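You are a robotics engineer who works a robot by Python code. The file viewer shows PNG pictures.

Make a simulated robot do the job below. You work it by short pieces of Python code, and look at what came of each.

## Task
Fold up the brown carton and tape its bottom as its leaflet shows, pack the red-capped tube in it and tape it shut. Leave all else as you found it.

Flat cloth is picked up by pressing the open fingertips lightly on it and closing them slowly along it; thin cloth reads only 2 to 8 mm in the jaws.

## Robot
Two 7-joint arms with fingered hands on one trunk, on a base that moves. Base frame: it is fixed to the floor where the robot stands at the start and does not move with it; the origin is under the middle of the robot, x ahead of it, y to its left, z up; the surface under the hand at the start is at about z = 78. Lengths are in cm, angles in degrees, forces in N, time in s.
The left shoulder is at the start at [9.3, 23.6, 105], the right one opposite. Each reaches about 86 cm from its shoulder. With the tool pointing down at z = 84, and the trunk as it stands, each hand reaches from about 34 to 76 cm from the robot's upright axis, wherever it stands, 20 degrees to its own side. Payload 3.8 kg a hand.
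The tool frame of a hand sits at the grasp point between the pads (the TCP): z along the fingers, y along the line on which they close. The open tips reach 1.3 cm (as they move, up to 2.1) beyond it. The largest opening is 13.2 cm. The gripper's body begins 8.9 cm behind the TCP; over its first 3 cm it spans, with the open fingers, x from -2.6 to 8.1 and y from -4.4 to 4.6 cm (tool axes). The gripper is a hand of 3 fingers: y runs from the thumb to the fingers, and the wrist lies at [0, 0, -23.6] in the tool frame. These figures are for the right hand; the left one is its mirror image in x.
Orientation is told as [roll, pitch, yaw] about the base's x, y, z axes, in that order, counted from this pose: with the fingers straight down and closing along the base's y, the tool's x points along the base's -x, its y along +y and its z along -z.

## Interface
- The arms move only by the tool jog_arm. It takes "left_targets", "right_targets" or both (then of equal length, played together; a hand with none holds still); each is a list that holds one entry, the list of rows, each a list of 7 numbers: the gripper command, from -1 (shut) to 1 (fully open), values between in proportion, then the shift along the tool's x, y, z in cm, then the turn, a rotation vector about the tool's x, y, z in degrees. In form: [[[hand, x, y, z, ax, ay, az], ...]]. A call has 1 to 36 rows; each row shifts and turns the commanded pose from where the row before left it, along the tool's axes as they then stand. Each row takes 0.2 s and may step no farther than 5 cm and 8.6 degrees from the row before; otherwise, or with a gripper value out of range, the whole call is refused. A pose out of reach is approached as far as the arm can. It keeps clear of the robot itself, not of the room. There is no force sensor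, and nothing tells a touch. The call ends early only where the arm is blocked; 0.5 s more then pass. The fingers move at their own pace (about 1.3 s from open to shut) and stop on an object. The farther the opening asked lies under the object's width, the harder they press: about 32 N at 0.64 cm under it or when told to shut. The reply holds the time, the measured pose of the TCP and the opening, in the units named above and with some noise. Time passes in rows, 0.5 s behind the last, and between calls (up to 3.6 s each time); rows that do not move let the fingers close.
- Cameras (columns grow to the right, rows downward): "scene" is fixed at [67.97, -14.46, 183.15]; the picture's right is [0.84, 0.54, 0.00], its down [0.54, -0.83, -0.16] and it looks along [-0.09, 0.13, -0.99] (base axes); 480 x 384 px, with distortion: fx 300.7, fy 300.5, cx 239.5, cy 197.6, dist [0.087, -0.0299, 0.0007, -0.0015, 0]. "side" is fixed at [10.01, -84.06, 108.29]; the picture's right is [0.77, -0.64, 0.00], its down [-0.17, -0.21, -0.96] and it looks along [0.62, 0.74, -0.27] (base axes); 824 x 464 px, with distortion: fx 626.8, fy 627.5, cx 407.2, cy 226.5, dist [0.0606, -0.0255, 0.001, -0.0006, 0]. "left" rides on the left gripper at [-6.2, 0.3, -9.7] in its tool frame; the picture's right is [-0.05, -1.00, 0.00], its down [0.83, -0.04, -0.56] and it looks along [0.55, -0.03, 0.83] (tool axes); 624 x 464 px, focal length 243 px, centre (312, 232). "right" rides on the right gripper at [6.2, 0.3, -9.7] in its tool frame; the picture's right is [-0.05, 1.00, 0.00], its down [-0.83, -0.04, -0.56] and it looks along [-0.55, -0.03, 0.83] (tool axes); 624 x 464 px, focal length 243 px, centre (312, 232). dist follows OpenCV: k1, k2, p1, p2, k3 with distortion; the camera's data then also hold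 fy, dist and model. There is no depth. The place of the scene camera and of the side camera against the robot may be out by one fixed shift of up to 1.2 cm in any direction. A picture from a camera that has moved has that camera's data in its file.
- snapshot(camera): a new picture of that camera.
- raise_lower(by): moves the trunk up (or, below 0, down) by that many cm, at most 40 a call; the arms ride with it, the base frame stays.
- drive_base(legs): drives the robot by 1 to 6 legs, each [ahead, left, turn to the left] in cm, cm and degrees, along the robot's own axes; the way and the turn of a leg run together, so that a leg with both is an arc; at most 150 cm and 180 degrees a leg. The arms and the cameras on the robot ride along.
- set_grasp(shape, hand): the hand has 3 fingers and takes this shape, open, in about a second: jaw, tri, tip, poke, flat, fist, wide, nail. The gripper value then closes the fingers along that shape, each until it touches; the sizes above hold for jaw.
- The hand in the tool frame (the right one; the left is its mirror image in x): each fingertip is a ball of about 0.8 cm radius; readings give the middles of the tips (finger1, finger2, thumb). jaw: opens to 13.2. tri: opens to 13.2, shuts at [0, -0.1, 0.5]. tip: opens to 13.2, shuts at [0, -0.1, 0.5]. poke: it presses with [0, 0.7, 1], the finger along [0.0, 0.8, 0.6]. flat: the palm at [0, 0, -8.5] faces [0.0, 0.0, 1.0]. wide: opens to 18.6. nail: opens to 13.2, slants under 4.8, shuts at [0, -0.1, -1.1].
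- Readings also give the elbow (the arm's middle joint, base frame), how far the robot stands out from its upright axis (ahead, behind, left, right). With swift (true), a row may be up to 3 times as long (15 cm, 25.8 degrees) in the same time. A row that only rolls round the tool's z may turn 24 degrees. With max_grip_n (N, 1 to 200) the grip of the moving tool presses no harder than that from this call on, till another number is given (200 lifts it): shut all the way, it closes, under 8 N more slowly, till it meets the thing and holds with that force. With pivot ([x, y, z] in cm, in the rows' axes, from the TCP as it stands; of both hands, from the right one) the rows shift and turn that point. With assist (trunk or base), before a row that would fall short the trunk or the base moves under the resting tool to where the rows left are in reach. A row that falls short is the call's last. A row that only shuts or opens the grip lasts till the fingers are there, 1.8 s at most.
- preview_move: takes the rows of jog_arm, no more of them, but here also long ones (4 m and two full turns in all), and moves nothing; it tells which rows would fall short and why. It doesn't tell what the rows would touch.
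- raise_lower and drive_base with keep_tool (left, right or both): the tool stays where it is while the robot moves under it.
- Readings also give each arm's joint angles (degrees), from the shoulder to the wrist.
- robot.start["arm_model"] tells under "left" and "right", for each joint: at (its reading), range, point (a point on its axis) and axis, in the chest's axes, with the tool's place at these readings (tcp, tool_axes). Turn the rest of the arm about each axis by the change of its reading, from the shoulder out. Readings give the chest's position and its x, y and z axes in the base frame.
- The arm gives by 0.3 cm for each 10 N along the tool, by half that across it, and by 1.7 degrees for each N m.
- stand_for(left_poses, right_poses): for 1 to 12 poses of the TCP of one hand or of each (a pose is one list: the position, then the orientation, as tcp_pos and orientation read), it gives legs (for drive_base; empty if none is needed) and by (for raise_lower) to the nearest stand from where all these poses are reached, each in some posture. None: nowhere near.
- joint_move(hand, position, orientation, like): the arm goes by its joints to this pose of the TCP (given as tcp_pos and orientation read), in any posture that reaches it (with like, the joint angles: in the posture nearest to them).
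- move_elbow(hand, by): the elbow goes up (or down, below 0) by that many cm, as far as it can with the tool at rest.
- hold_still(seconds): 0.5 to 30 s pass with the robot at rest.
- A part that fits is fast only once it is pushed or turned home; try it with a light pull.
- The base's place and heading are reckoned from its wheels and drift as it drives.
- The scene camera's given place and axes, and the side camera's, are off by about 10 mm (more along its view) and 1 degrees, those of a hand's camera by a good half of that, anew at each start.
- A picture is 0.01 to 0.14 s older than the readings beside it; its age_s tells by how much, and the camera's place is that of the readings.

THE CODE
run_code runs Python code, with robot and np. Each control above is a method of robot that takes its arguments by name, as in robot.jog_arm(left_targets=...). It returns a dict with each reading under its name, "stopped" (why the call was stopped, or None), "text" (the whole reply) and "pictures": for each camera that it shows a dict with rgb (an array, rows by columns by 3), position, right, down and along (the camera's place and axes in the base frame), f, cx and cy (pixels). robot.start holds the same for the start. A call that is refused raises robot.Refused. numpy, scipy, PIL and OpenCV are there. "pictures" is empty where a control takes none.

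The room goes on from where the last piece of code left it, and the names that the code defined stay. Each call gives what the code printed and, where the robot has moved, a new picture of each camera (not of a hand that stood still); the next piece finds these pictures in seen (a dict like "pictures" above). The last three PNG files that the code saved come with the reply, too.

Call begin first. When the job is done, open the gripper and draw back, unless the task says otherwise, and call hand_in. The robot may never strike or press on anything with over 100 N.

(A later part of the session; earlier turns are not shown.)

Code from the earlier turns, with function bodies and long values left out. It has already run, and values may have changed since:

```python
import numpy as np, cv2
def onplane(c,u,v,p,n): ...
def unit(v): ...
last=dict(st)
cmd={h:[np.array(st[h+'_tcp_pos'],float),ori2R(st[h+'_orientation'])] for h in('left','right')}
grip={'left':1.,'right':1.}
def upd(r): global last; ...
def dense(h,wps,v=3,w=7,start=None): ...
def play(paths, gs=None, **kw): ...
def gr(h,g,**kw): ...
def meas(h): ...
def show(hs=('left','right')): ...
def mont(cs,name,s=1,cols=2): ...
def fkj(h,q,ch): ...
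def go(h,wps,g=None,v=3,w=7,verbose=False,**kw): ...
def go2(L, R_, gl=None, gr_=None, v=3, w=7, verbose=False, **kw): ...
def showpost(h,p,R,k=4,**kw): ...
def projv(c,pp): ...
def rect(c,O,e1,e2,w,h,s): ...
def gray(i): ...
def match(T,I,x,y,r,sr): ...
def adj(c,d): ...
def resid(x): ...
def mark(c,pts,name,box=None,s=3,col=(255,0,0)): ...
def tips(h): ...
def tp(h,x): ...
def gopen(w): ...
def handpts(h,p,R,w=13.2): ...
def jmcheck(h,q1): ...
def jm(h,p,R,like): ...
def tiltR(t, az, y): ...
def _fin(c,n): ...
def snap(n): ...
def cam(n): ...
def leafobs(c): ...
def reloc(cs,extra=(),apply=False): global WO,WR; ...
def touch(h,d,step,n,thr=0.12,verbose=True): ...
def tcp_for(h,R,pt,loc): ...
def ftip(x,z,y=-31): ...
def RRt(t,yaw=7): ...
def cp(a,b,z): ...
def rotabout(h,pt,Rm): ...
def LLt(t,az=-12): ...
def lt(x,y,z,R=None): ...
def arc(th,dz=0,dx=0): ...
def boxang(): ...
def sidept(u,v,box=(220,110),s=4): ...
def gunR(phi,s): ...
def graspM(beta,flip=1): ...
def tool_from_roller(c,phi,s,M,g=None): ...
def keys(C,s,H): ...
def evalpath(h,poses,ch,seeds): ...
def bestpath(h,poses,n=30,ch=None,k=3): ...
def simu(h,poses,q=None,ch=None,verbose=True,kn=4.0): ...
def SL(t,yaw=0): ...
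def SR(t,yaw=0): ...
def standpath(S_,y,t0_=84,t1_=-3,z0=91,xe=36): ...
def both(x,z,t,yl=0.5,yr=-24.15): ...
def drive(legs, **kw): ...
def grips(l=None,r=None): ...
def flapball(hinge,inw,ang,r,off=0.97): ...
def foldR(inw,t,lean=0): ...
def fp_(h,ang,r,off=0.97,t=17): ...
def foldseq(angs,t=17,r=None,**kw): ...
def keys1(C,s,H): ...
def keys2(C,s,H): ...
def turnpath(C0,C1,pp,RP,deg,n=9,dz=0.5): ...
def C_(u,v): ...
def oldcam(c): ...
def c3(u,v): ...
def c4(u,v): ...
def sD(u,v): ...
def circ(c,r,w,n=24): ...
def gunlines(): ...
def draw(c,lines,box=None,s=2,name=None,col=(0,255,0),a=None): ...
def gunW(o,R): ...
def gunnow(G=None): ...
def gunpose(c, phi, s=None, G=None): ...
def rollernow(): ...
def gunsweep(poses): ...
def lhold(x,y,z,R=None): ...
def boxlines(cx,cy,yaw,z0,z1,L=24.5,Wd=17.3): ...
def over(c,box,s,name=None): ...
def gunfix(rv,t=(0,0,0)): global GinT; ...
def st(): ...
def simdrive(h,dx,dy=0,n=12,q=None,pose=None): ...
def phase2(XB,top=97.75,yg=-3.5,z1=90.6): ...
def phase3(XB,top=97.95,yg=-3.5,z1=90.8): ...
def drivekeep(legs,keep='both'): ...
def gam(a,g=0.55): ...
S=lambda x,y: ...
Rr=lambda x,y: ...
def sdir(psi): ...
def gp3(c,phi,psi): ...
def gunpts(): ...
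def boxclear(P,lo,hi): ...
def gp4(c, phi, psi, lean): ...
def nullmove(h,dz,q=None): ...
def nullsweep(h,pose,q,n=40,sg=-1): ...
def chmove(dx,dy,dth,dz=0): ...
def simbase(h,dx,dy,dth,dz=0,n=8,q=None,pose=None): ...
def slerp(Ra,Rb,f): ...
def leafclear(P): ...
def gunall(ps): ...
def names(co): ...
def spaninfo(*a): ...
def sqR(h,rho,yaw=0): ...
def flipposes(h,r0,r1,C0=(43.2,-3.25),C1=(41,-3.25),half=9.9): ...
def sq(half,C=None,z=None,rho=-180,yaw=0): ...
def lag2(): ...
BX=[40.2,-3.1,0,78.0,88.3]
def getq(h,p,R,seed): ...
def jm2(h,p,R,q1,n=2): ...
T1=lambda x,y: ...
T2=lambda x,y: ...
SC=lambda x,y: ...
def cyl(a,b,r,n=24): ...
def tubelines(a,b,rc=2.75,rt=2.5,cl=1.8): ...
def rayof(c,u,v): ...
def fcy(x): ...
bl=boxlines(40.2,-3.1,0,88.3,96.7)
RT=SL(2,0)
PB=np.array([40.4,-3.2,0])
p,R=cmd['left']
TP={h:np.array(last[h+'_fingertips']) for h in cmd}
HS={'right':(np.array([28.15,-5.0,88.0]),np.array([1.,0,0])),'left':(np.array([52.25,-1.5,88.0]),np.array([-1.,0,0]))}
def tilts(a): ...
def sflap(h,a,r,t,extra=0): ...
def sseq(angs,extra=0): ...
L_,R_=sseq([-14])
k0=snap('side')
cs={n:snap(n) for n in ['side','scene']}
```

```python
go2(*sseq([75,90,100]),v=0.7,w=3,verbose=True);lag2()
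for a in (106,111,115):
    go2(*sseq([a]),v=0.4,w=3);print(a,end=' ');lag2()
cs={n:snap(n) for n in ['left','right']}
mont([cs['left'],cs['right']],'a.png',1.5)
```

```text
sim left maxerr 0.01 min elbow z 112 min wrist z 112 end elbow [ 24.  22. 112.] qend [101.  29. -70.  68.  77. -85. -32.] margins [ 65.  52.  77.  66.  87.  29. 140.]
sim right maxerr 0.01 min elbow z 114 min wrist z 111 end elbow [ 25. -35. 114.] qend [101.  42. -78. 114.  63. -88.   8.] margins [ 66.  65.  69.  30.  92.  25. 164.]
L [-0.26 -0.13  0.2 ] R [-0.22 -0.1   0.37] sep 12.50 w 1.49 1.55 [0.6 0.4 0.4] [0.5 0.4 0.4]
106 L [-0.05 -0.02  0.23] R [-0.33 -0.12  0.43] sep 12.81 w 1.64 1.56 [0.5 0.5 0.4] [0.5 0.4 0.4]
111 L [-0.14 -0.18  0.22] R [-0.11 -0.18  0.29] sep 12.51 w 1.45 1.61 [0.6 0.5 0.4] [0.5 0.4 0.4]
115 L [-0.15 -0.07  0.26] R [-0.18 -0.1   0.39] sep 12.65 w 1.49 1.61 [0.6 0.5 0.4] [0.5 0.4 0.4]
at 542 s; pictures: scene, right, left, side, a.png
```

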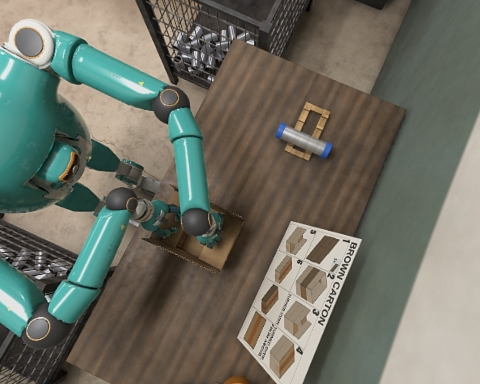

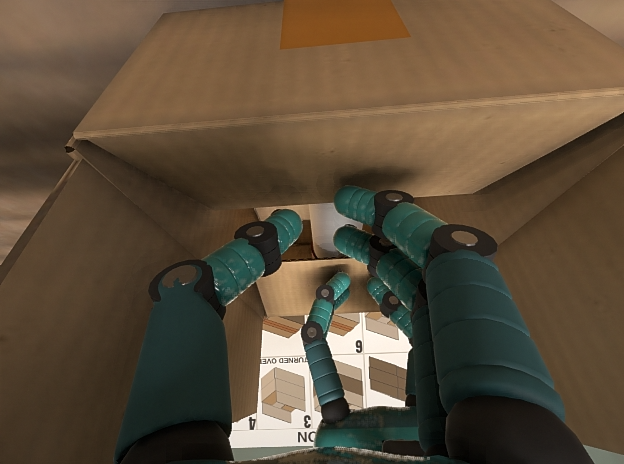

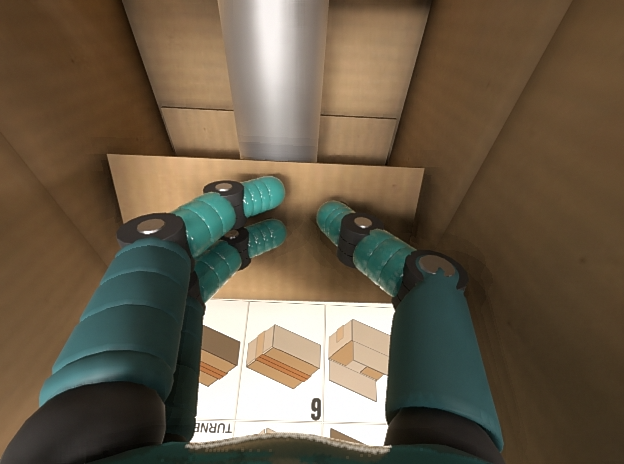

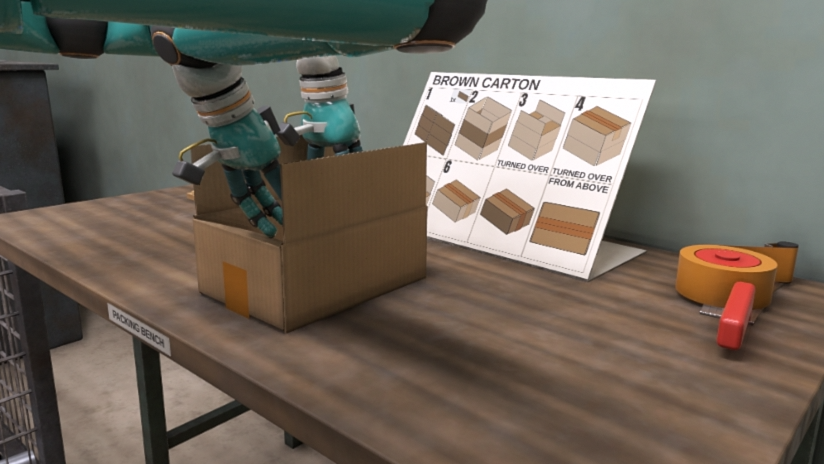

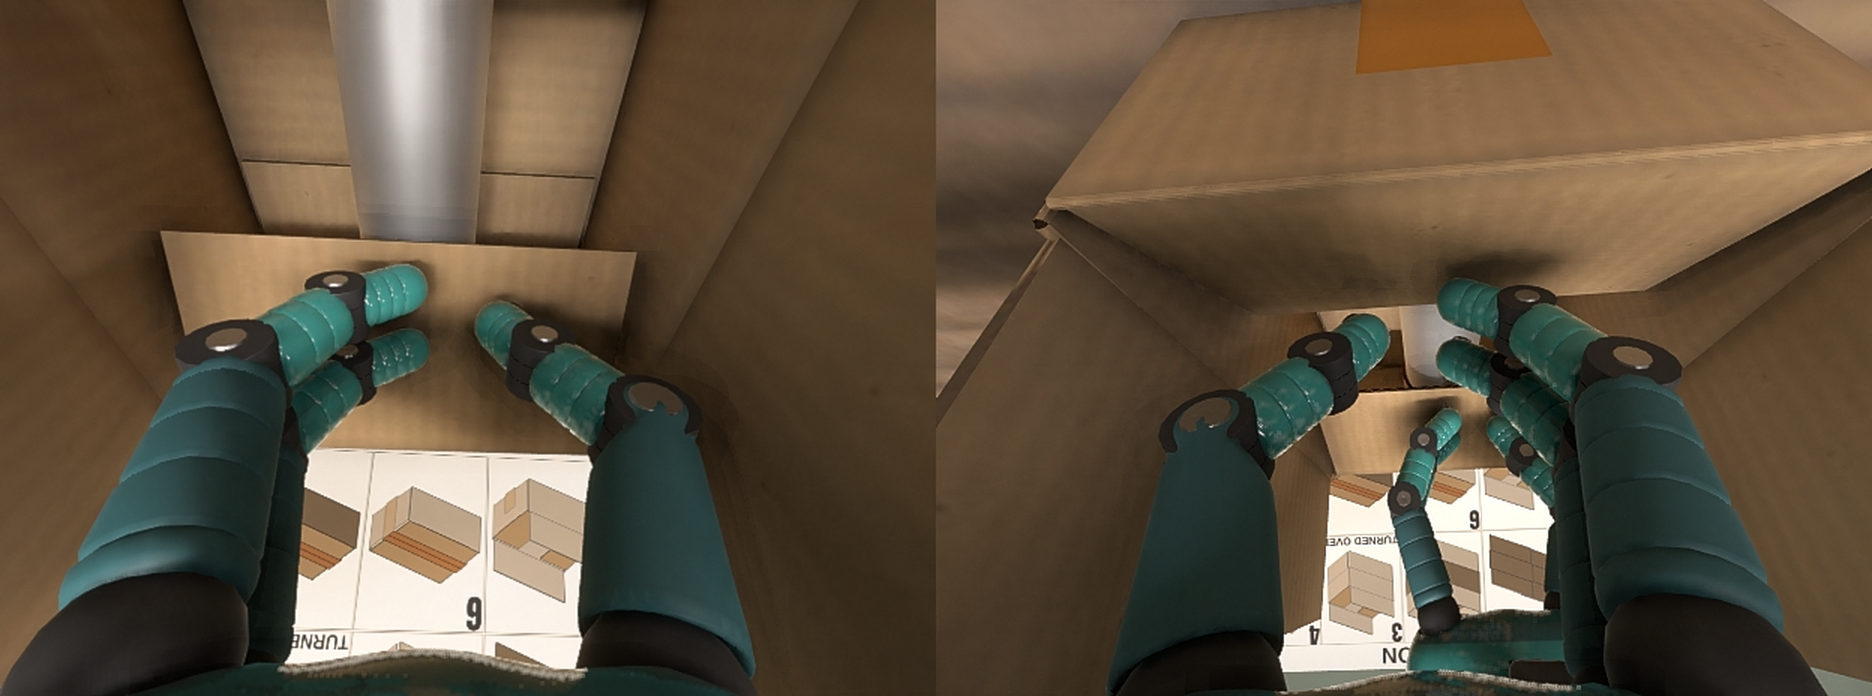

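```python
def edgeang(c,p1,p2,hg,inw):
    # angle of a flap whose free edge (8.4 cm from the hinge) passes through two pixels
    n=np.cross(rayof(c,*p1),rayof(c,*p2));a=np.arange(0,140,.25);ar=np.radians(a)
    P=hg+8.4*(np.cos(ar)[:,None]*[0,0,1]+np.sin(ar)[:,None]*inw)+0.2*(np.sin(ar)[:,None]*[0,0,1]-np.cos(ar)[:,None]*inw)
    e=(P-c['position'])@unit(n);return a[1:][np.sign(e[1:])!=np.sign(e[:-1])]
print(edgeang(cs['left'],(107,154),(424,168),*HS['left']),[onplane(cs['left'],*uv,np.array([0,y,0]),np.array([0,1.,0])).round(1) for uv,y in (((107,154),-11.2),((424,168),4.7))])
print([onplane(cs['right'],*uv,np.array([0,y,0]),np.array([0,1.,0])).round(1) for uv,y in (((211,208),-11.2),((473,193),4.7))])
for a in (118,121,124):
    go2(*sseq([a]),v=0.3,w=3);print(a,end=' ');lag2()
    if min(meas(h)[0][2]-cmd[h][0][2] for h in cmd)>0.5: break
cs={n:snap(n) for n in ['left','right']}
mont([cs['left'],cs['right']],'a.png',1.5)
```

```text
[] [array([ 44.2, -11.2,  85.5]), array([43.9,  4.7, 85.5])]
[array([ 34.8, -11.2,  85.9]), array([36. ,  4.7, 84.8])]
118 L [-0.09 -0.07  0.25] R [-0.05 -0.03  0.38] sep 12.65 w 1.44 1.63 [0.6 0.5 0.4] [0.5 0.4 0.4]
121 L [-0.19 -0.03  0.31] R [-0.21 -0.09  0.37] sep 12.83 w 1.44 1.59 [0.6 0.5 0.4] [0.5 0.4 0.4]
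124 L [-0.14 -0.06  0.42] R [ 0.09 -0.11  0.65] sep 12.68 w 1.54 1.6 [0.6 0.4 0.4] [0.5 0.4 0.4]
at 545 s; pictures: scene, right, left, side, a.png
```

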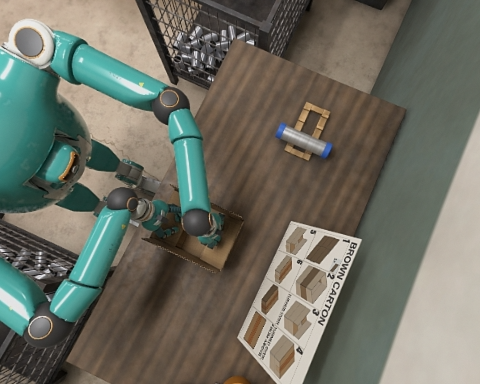

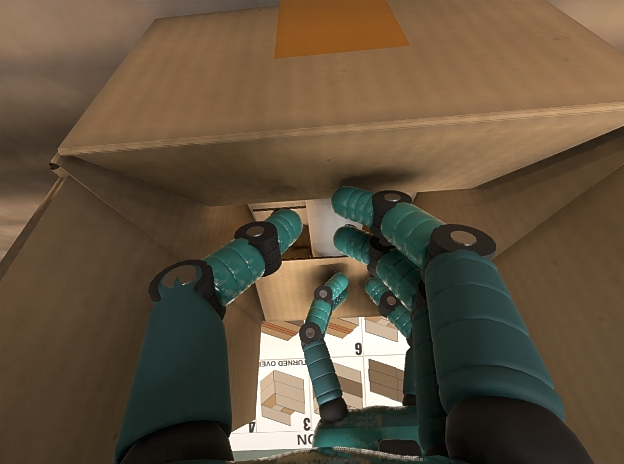

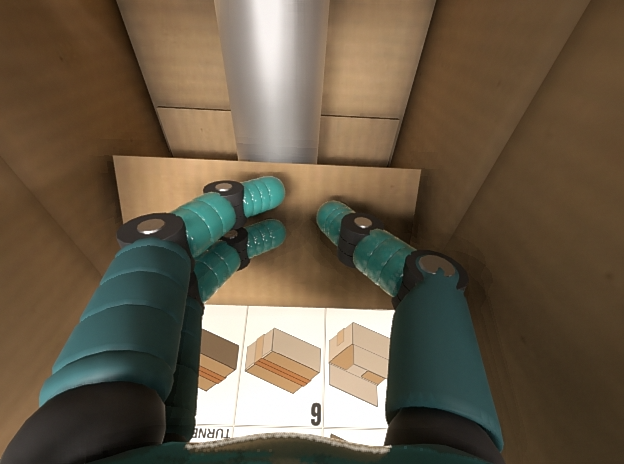

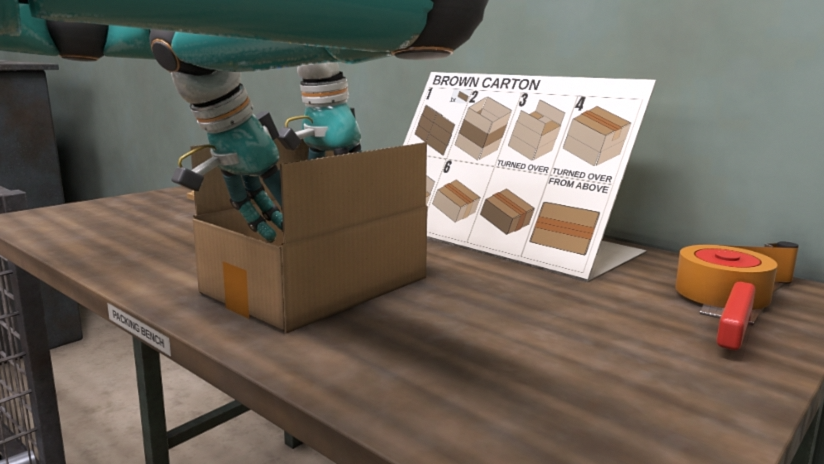

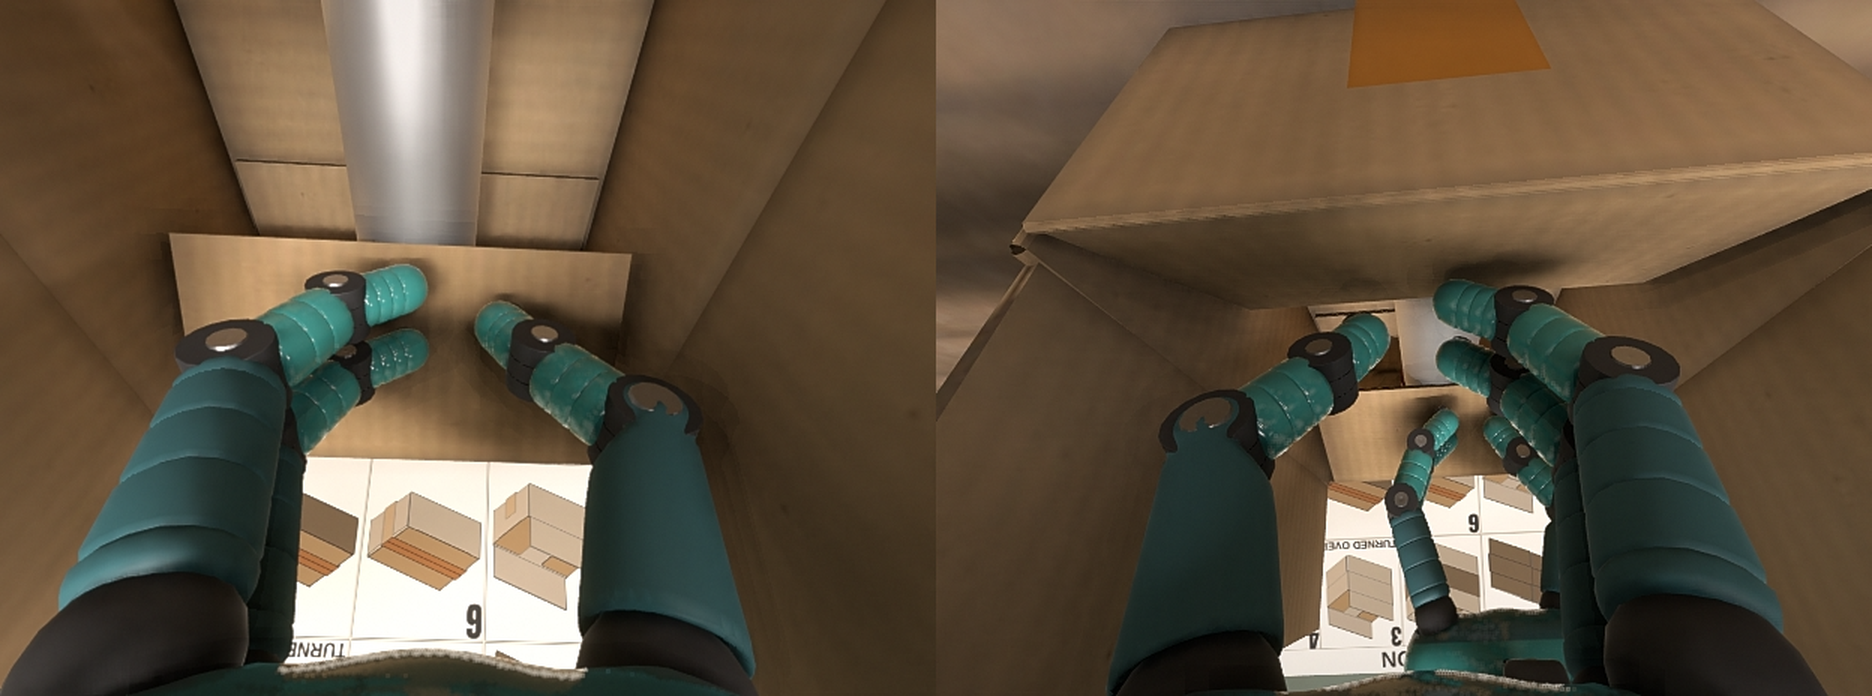

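```python
upd(robot.hold_still(seconds=15))
go2(*sseq([110,95,80]),v=0.8,w=3)
(pl,Rl),(pr,Rr_)=cmd['left'],cmd['right']
go2([(pl+[0,0,5],Rl),(np.array([46,3,102.]),SL(12))],[(pr+[-1,0,5],Rr_),(np.array([31,-10,102.]),SR(20))],v=2,verbose=True)
go2([(np.array([42,12,102.]),SL(12))],[(np.array([40,-19,102.]),SR(12))],v=2.5,verbose=True)
cs={n:snap(n) for n in ['left','right','side','scene']}
mont([cs['left'],cs['right']],'a.png',1.5);draw(cs['side'],boxlines(*BX),(160,110,480,360),3.3,'b.png');
```

```text
sim left maxerr 0.02 min elbow z 114 min wrist z 116 end elbow [ 23.  26. 119.] qend [111.  40. -65.  75.  84. -95. -33.] margins [ 59.  54.  78.  68.  80.  20. 139.]
sim right maxerr 0.00 min elbow z 116 min wrist z 115 end elbow [ 23. -40. 121.] qend [112.  54. -66. 122.  85. -95.   3.] margins [ 58.  66.  73.  22.  79.  20. 166.]
sim left maxerr 0.00 min elbow z 119 min wrist z 125 end elbow [ 20.  36. 119.] qend [106.  57. -64.  94.  88. -95. -32.] margins [ 60.  66.  82.  50.  76.  20. 140.]
sim right maxerr 0.00 min elbow z 120 min wrist z 124 end elbow [ 20. -45. 120.] qend [107.  63. -66. 102.  91. -93. -25.] margins [ 60.  80.  81.  25.  73.  20. 147.]
at 567 s; pictures: scene, right, left, side, a.png, b.png
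```

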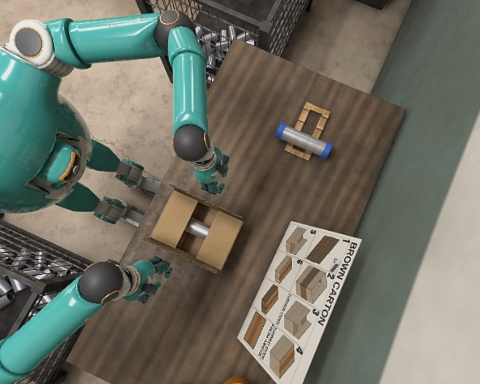

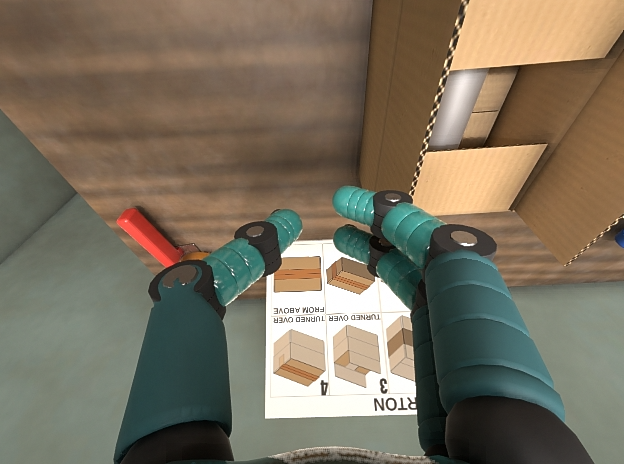

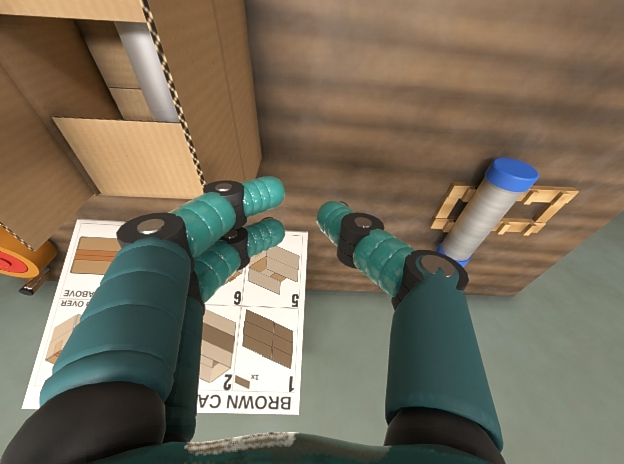

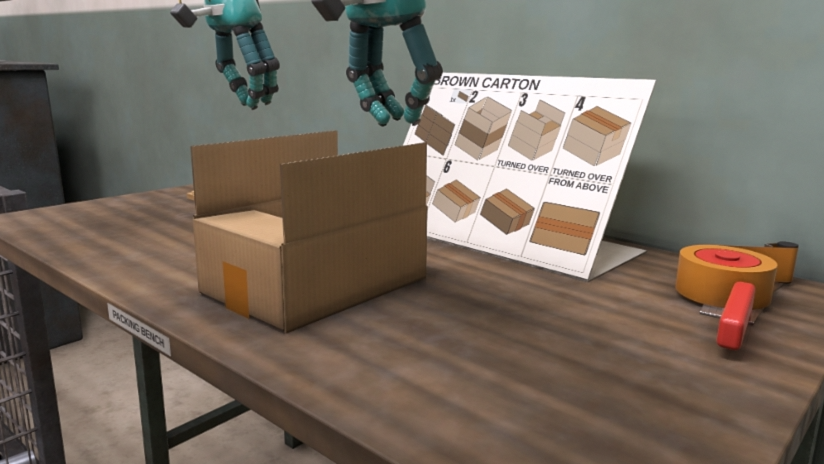

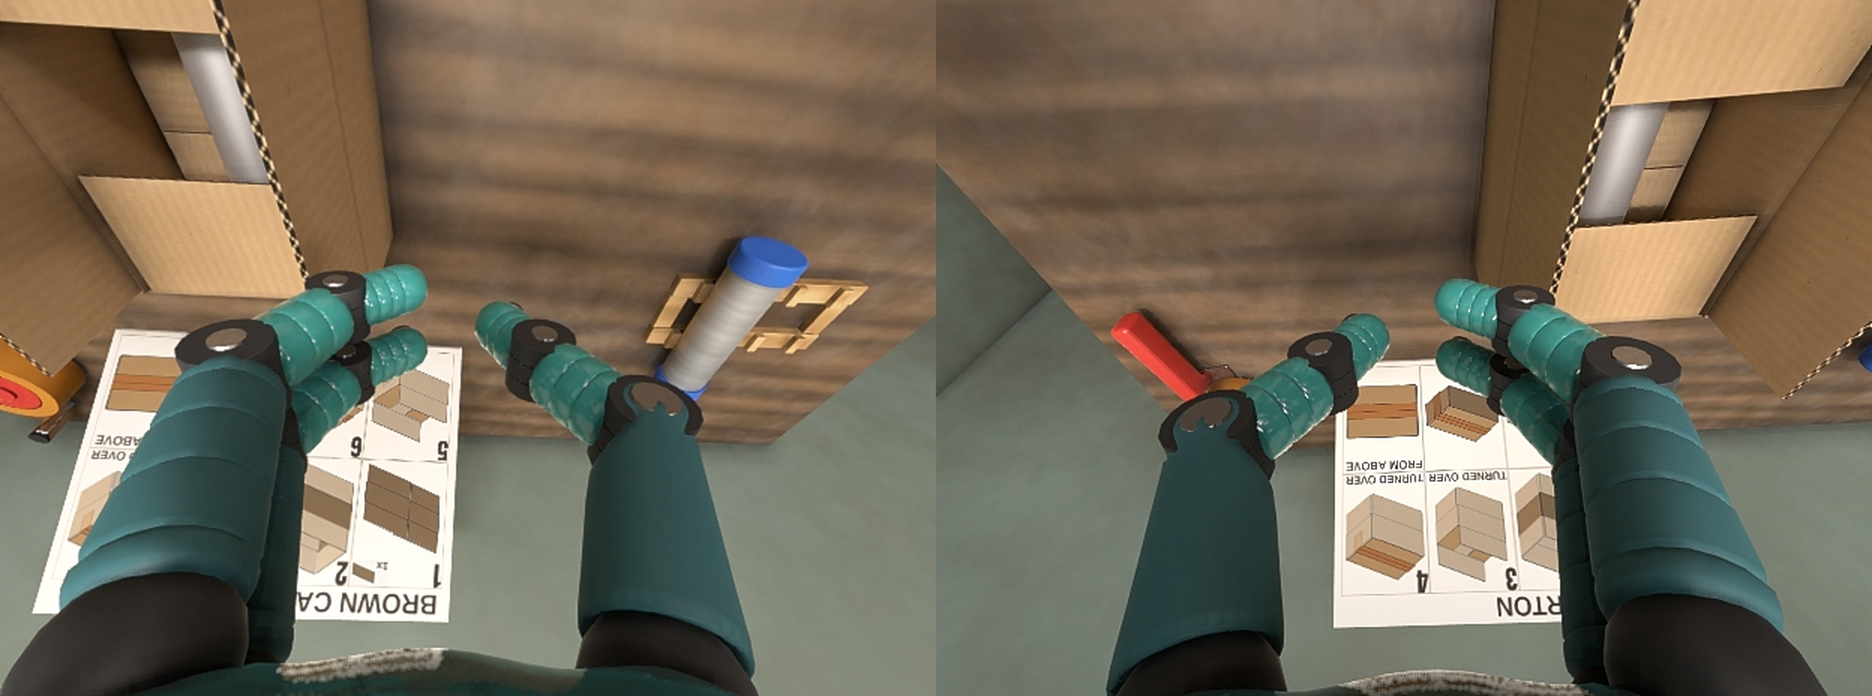

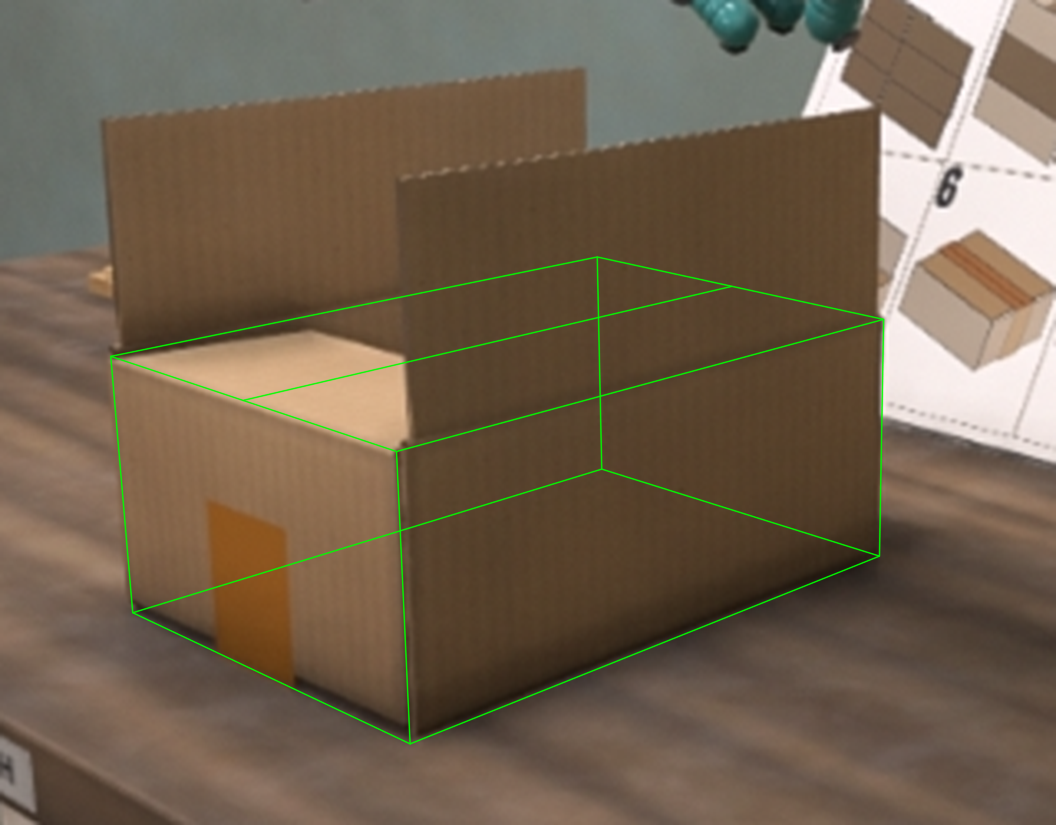

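```python
for h in cmd: upd(robot.set_grasp(shape='flat',hand=h));grip[h]=1.
print(last['left_fingertips'],last['right_fingertips'])
HG={'left':(np.array([40.2,5.2,88.8]),np.array([0,-1,0.])),'right':(np.array([40.2,-11.7,88.8]),np.array([0,1,0.]))}
go2([fp_('left',-8,11,3.5,25),fp_('left',-8,7.2,1.8,25)],[fp_('right',-8,11,3.5,25),fp_('right',-8,7.2,1.8,25)],v=2,verbose=True);k0=snap('side')
foldseq([-8,0,10,20,30,40,50],t=26,v=0.7);lag2()
mont([draw(k0,boxlines(*BX),(100,0,520,360),2),draw(snap('side'),boxlines(*BX),(100,0,520,360),2)],'a.png',1)
```

```text
[[-1.2, 2.36, 1.64], [1.21, 2.39, 1.57], [0.0, 2.16, 0.21]] [[1.21, 2.05, 1.63], [-1.25, 2.21, 1.63], [-0.08, 1.99, 0.32]]
sim left maxerr 0.00 min elbow z 112 min wrist z 118 end elbow [ 18.  40. 112.] qend [ 88.  60. -53.  89. 103. -83. -44.] margins [ 69.  81.  89.  51.  58.  22. 126.]
sim right maxerr 0.00 min elbow z 114 min wrist z 118 end elbow [ 19. -48. 114.] qend [ 90.  65. -57.  93. 106. -78. -41.] margins [ 68.  79.  86.  44.  55.  24. 129.]
L [0.09 0.1  0.04] R [-0.29 -0.17  0.27] sep 13.57 w 0.0 0.0 [1.6 1.6 0.2] [1.6 1.6 0.4]
at 574 s; pictures: scene, right, left, side, a.png
```

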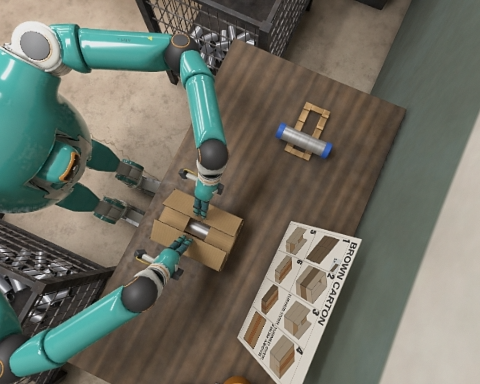

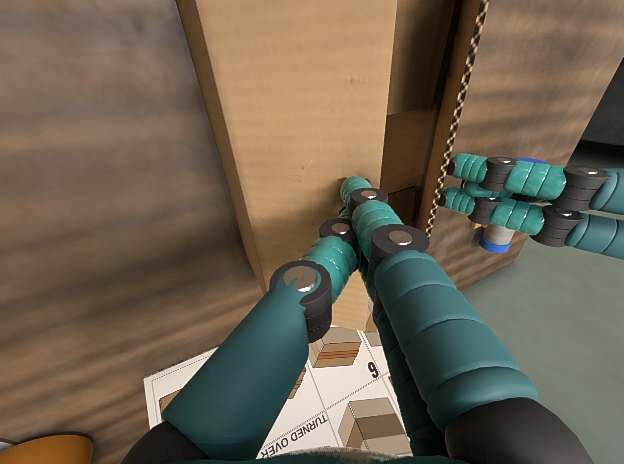

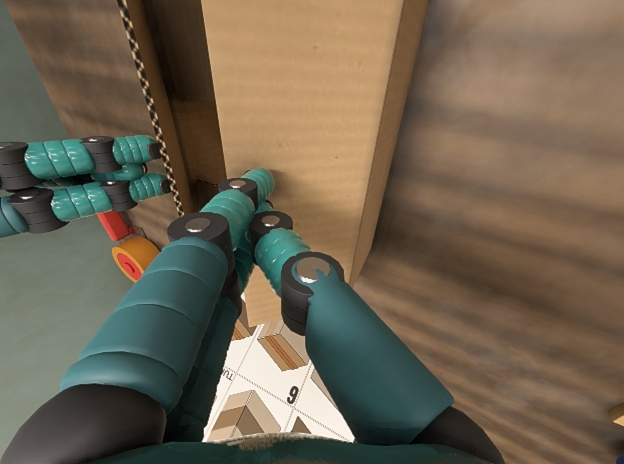

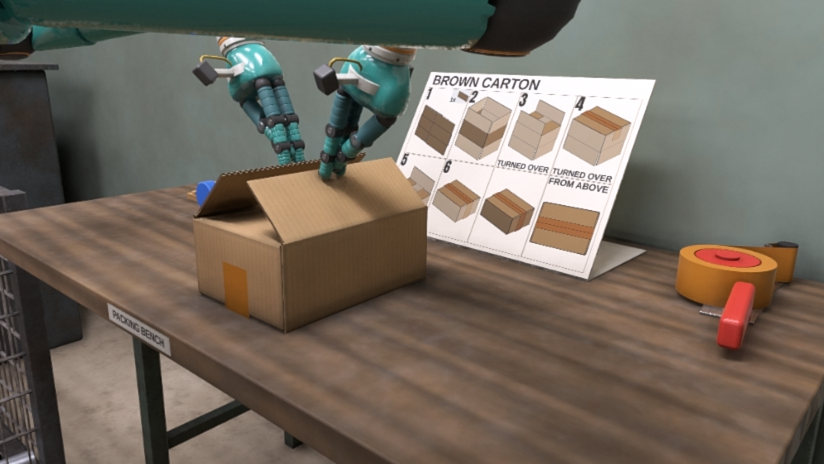

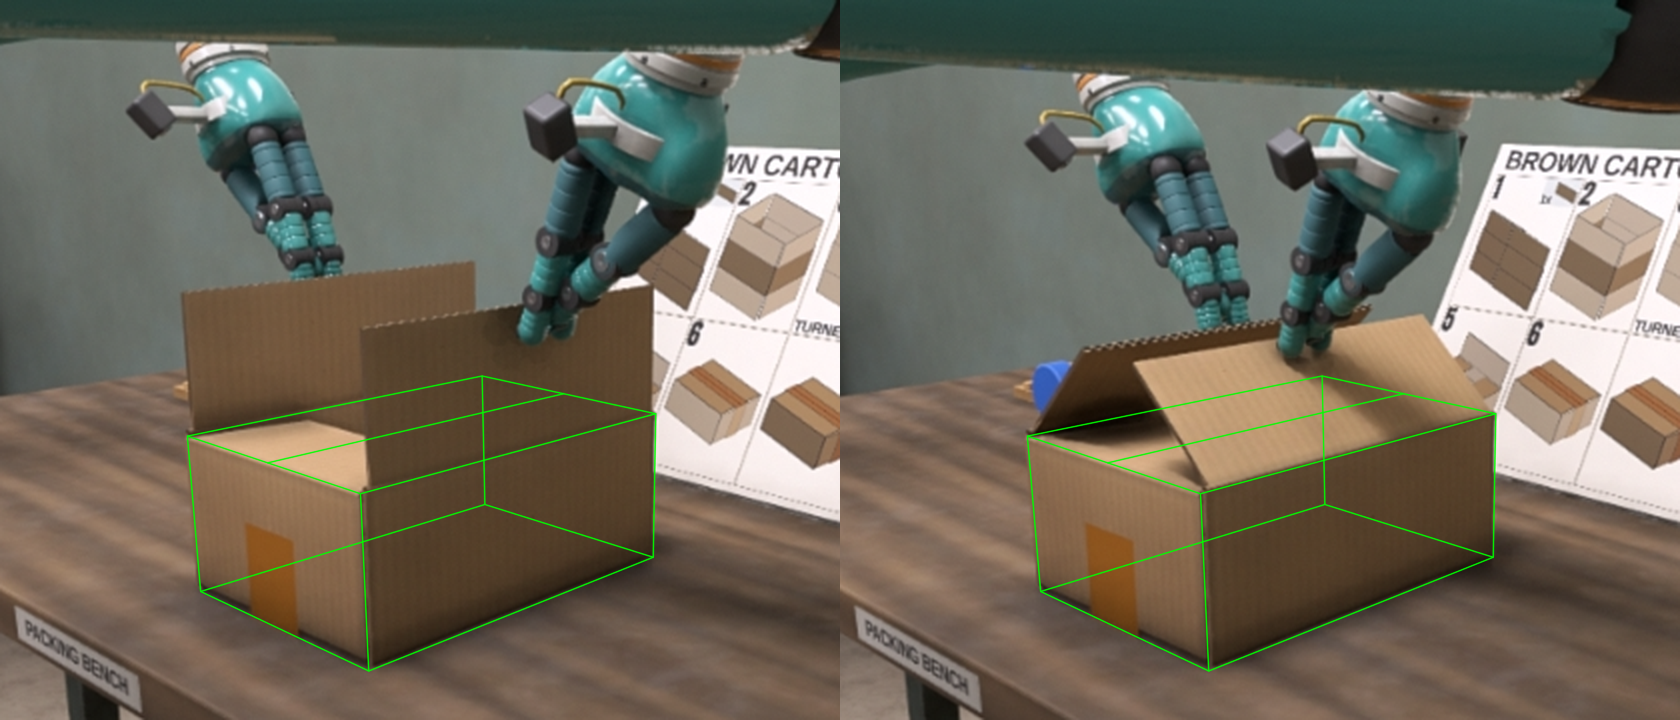

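```python
foldseq([60,70,80,86,90],t=26,v=0.6);lag2()
ims=[]
for a in (93,96,99):
    foldseq([a],t=26,v=0.2);print(a,end=' ');lag2();print([tips(h)[:2].mean(0).round(2) for h in cmd])
    ims.append(mark(snap('side'),[],None,(180,170,440,270),3))
mont(ims,'a.png',1,2)
```

```text
L [ 0.01 -0.04  0.26] R [-0.26 -0.02  0.44] sep 9.53 w 0.0 0.0 [1.6 1.5 0.1] [1.6 1.6 0.2]
93 L [-0.02 -0.17  0.3 ] R [-0.25  0.12  0.38] sep 9.22 w 0.0 0.0 [1.6 1.5 0.1] [1.6 1.6 0.2]
[array([40.18, -1.49, 89.81]), array([39.91, -5.19, 89.8 ])]
96 L [ 0.03 -0.08  0.34] R [-0.36 -0.09  0.42] sep 9.53 w 0.0 0.0 [1.6 1.5 0.1] [1.6 1.6 0.2]
[array([40.23, -1.4 , 89.51]), array([39.82, -5.34, 89.53])]
99 L [0.01 0.03 0.39] R [-0.2   0.03  0.55] sep 9.55 w 0.0 0.0 [1.6 1.5 0.1] [1.6 1.6 0.2]
[array([40.21, -1.27, 89.23]), array([39.98, -5.24, 89.32])]
at 578 s; pictures: scene, right, left, side, a.png
```

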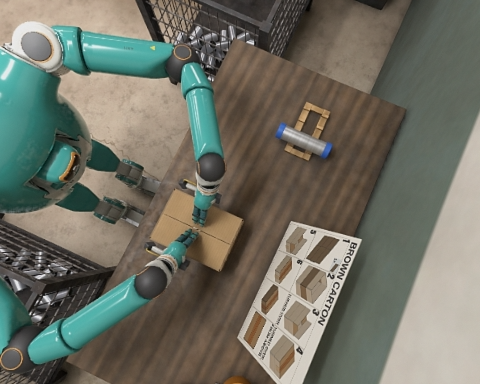

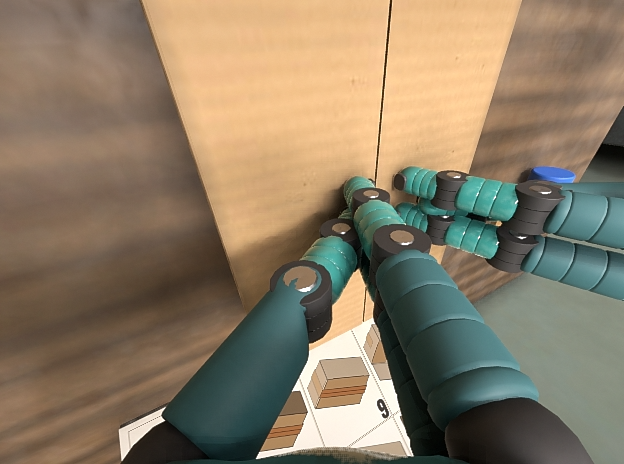

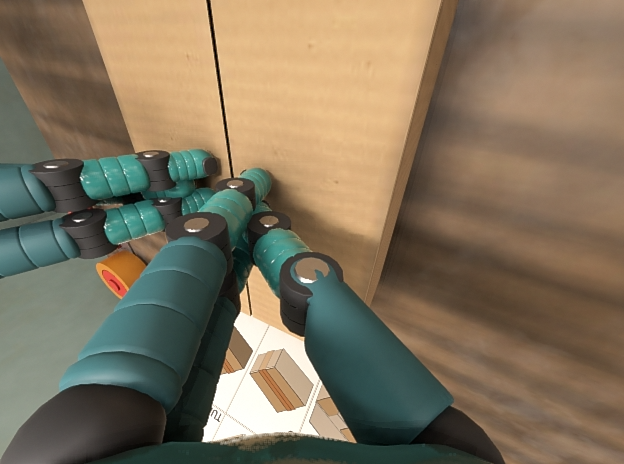

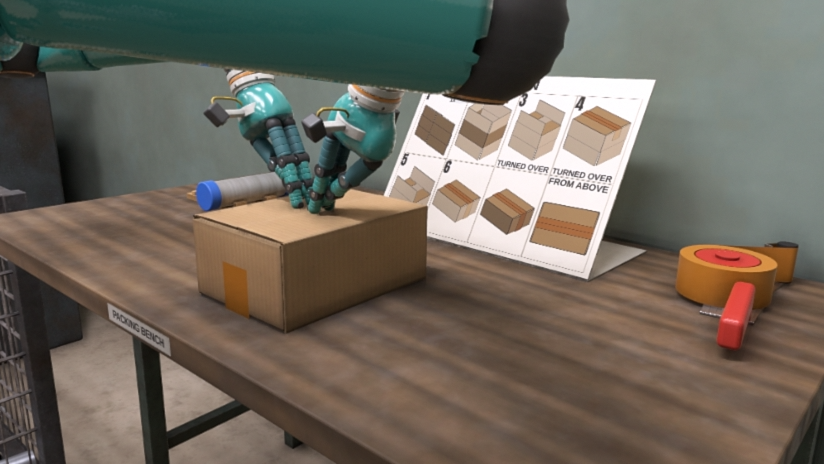

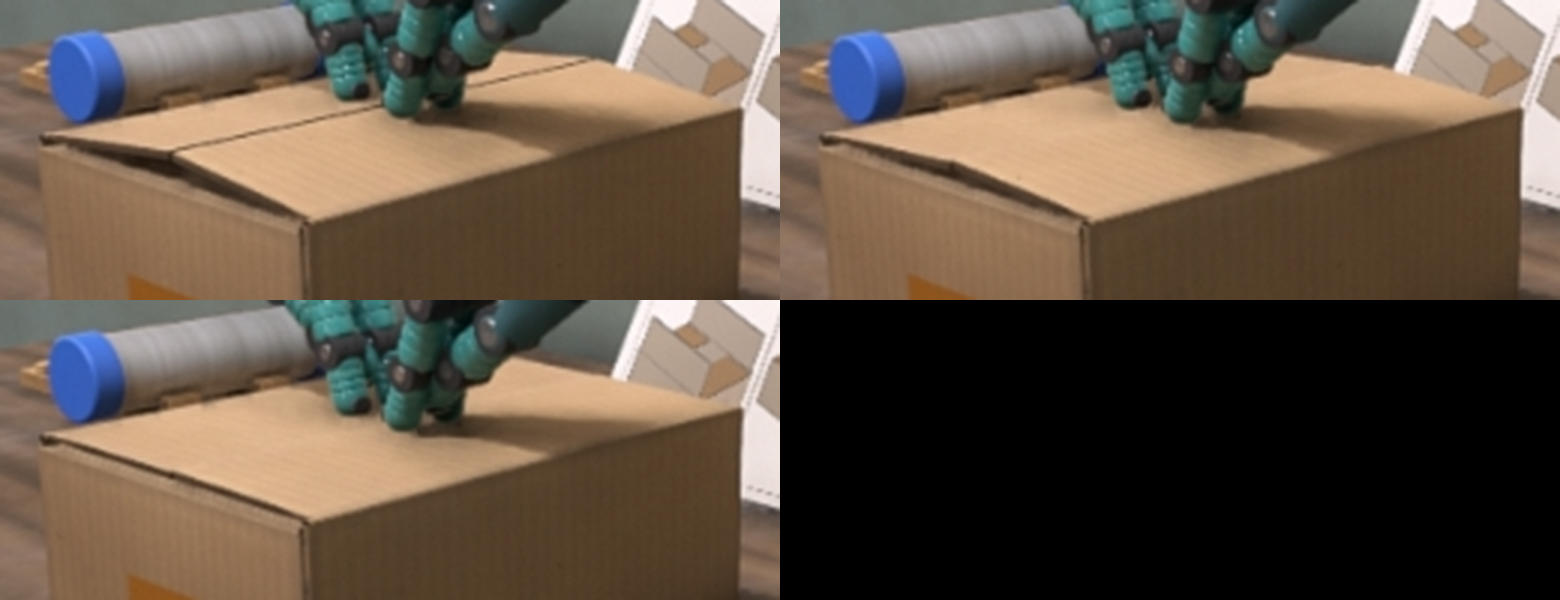

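```python
upd(robot.hold_still(seconds=20));kf=snap('side');kfs=snap('scene')
foldseq([90,80,70,60,50],t=26,r=6.5,v=0.7)
go2([(cmd['left'][0]+[0,4,6],None),([36,14,104],SL(15))],[(cmd['right'][0]+[0,-4,6],None),([38,-30,104],SR(12))],v=2,verbose=True)
for h in cmd: upd(robot.set_grasp(shape='jaw',hand=h));grip[h]=1.
BX=[40.2,-3.2,0,78.2,88.75]
mont([draw(kf,boxlines(*BX),(170,170,450,350),3.4),draw(snap('side'),boxlines(*BX),(170,170,450,350),3.4)],'a.png',1);draw(kfs,boxlines(*BX),(130,170,270,290),7,'b.png');show()
```

```text
sim left maxerr 0.00 min elbow z 111 min wrist z 117 end elbow [ 17.  40. 120.] qend [104.  66. -58. 110.  90. -97. -24.] margins [ 66.  76.  89.  34.  60.  18. 132.]
sim right maxerr 0.00 min elbow z 113 min wrist z 117 end elbow [ 14. -52. 121.] qend [101.  80. -60. 107.  95. -94. -37.] margins [ 69.  67.  87.  37.  57.  21. 135.]
left [ 35.93  13.91 103.93] ori [  0.2  15.1 179.8] w 13.19 err [-0.07 -0.09 -0.07] 0.3 J [103, 66, -58, 111, 90, -96, -24] elb [ 17.  40. 120.]
right [ 37.77 -30.04 104.18] ori [  0.1 -12.   -0.2] w 13.18 err [-0.23 -0.04  0.18] 0.2 J [100, 81, -60, 108, 95, -94, -37] elb [ 13. -52. 121.]
t 605.8 stopped None base [-0.36, -22.77, 8.3] chest [-11.68  -3.9  113.53]
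at 606 s; pictures: scene, right, left, side, a.png, b.png
```

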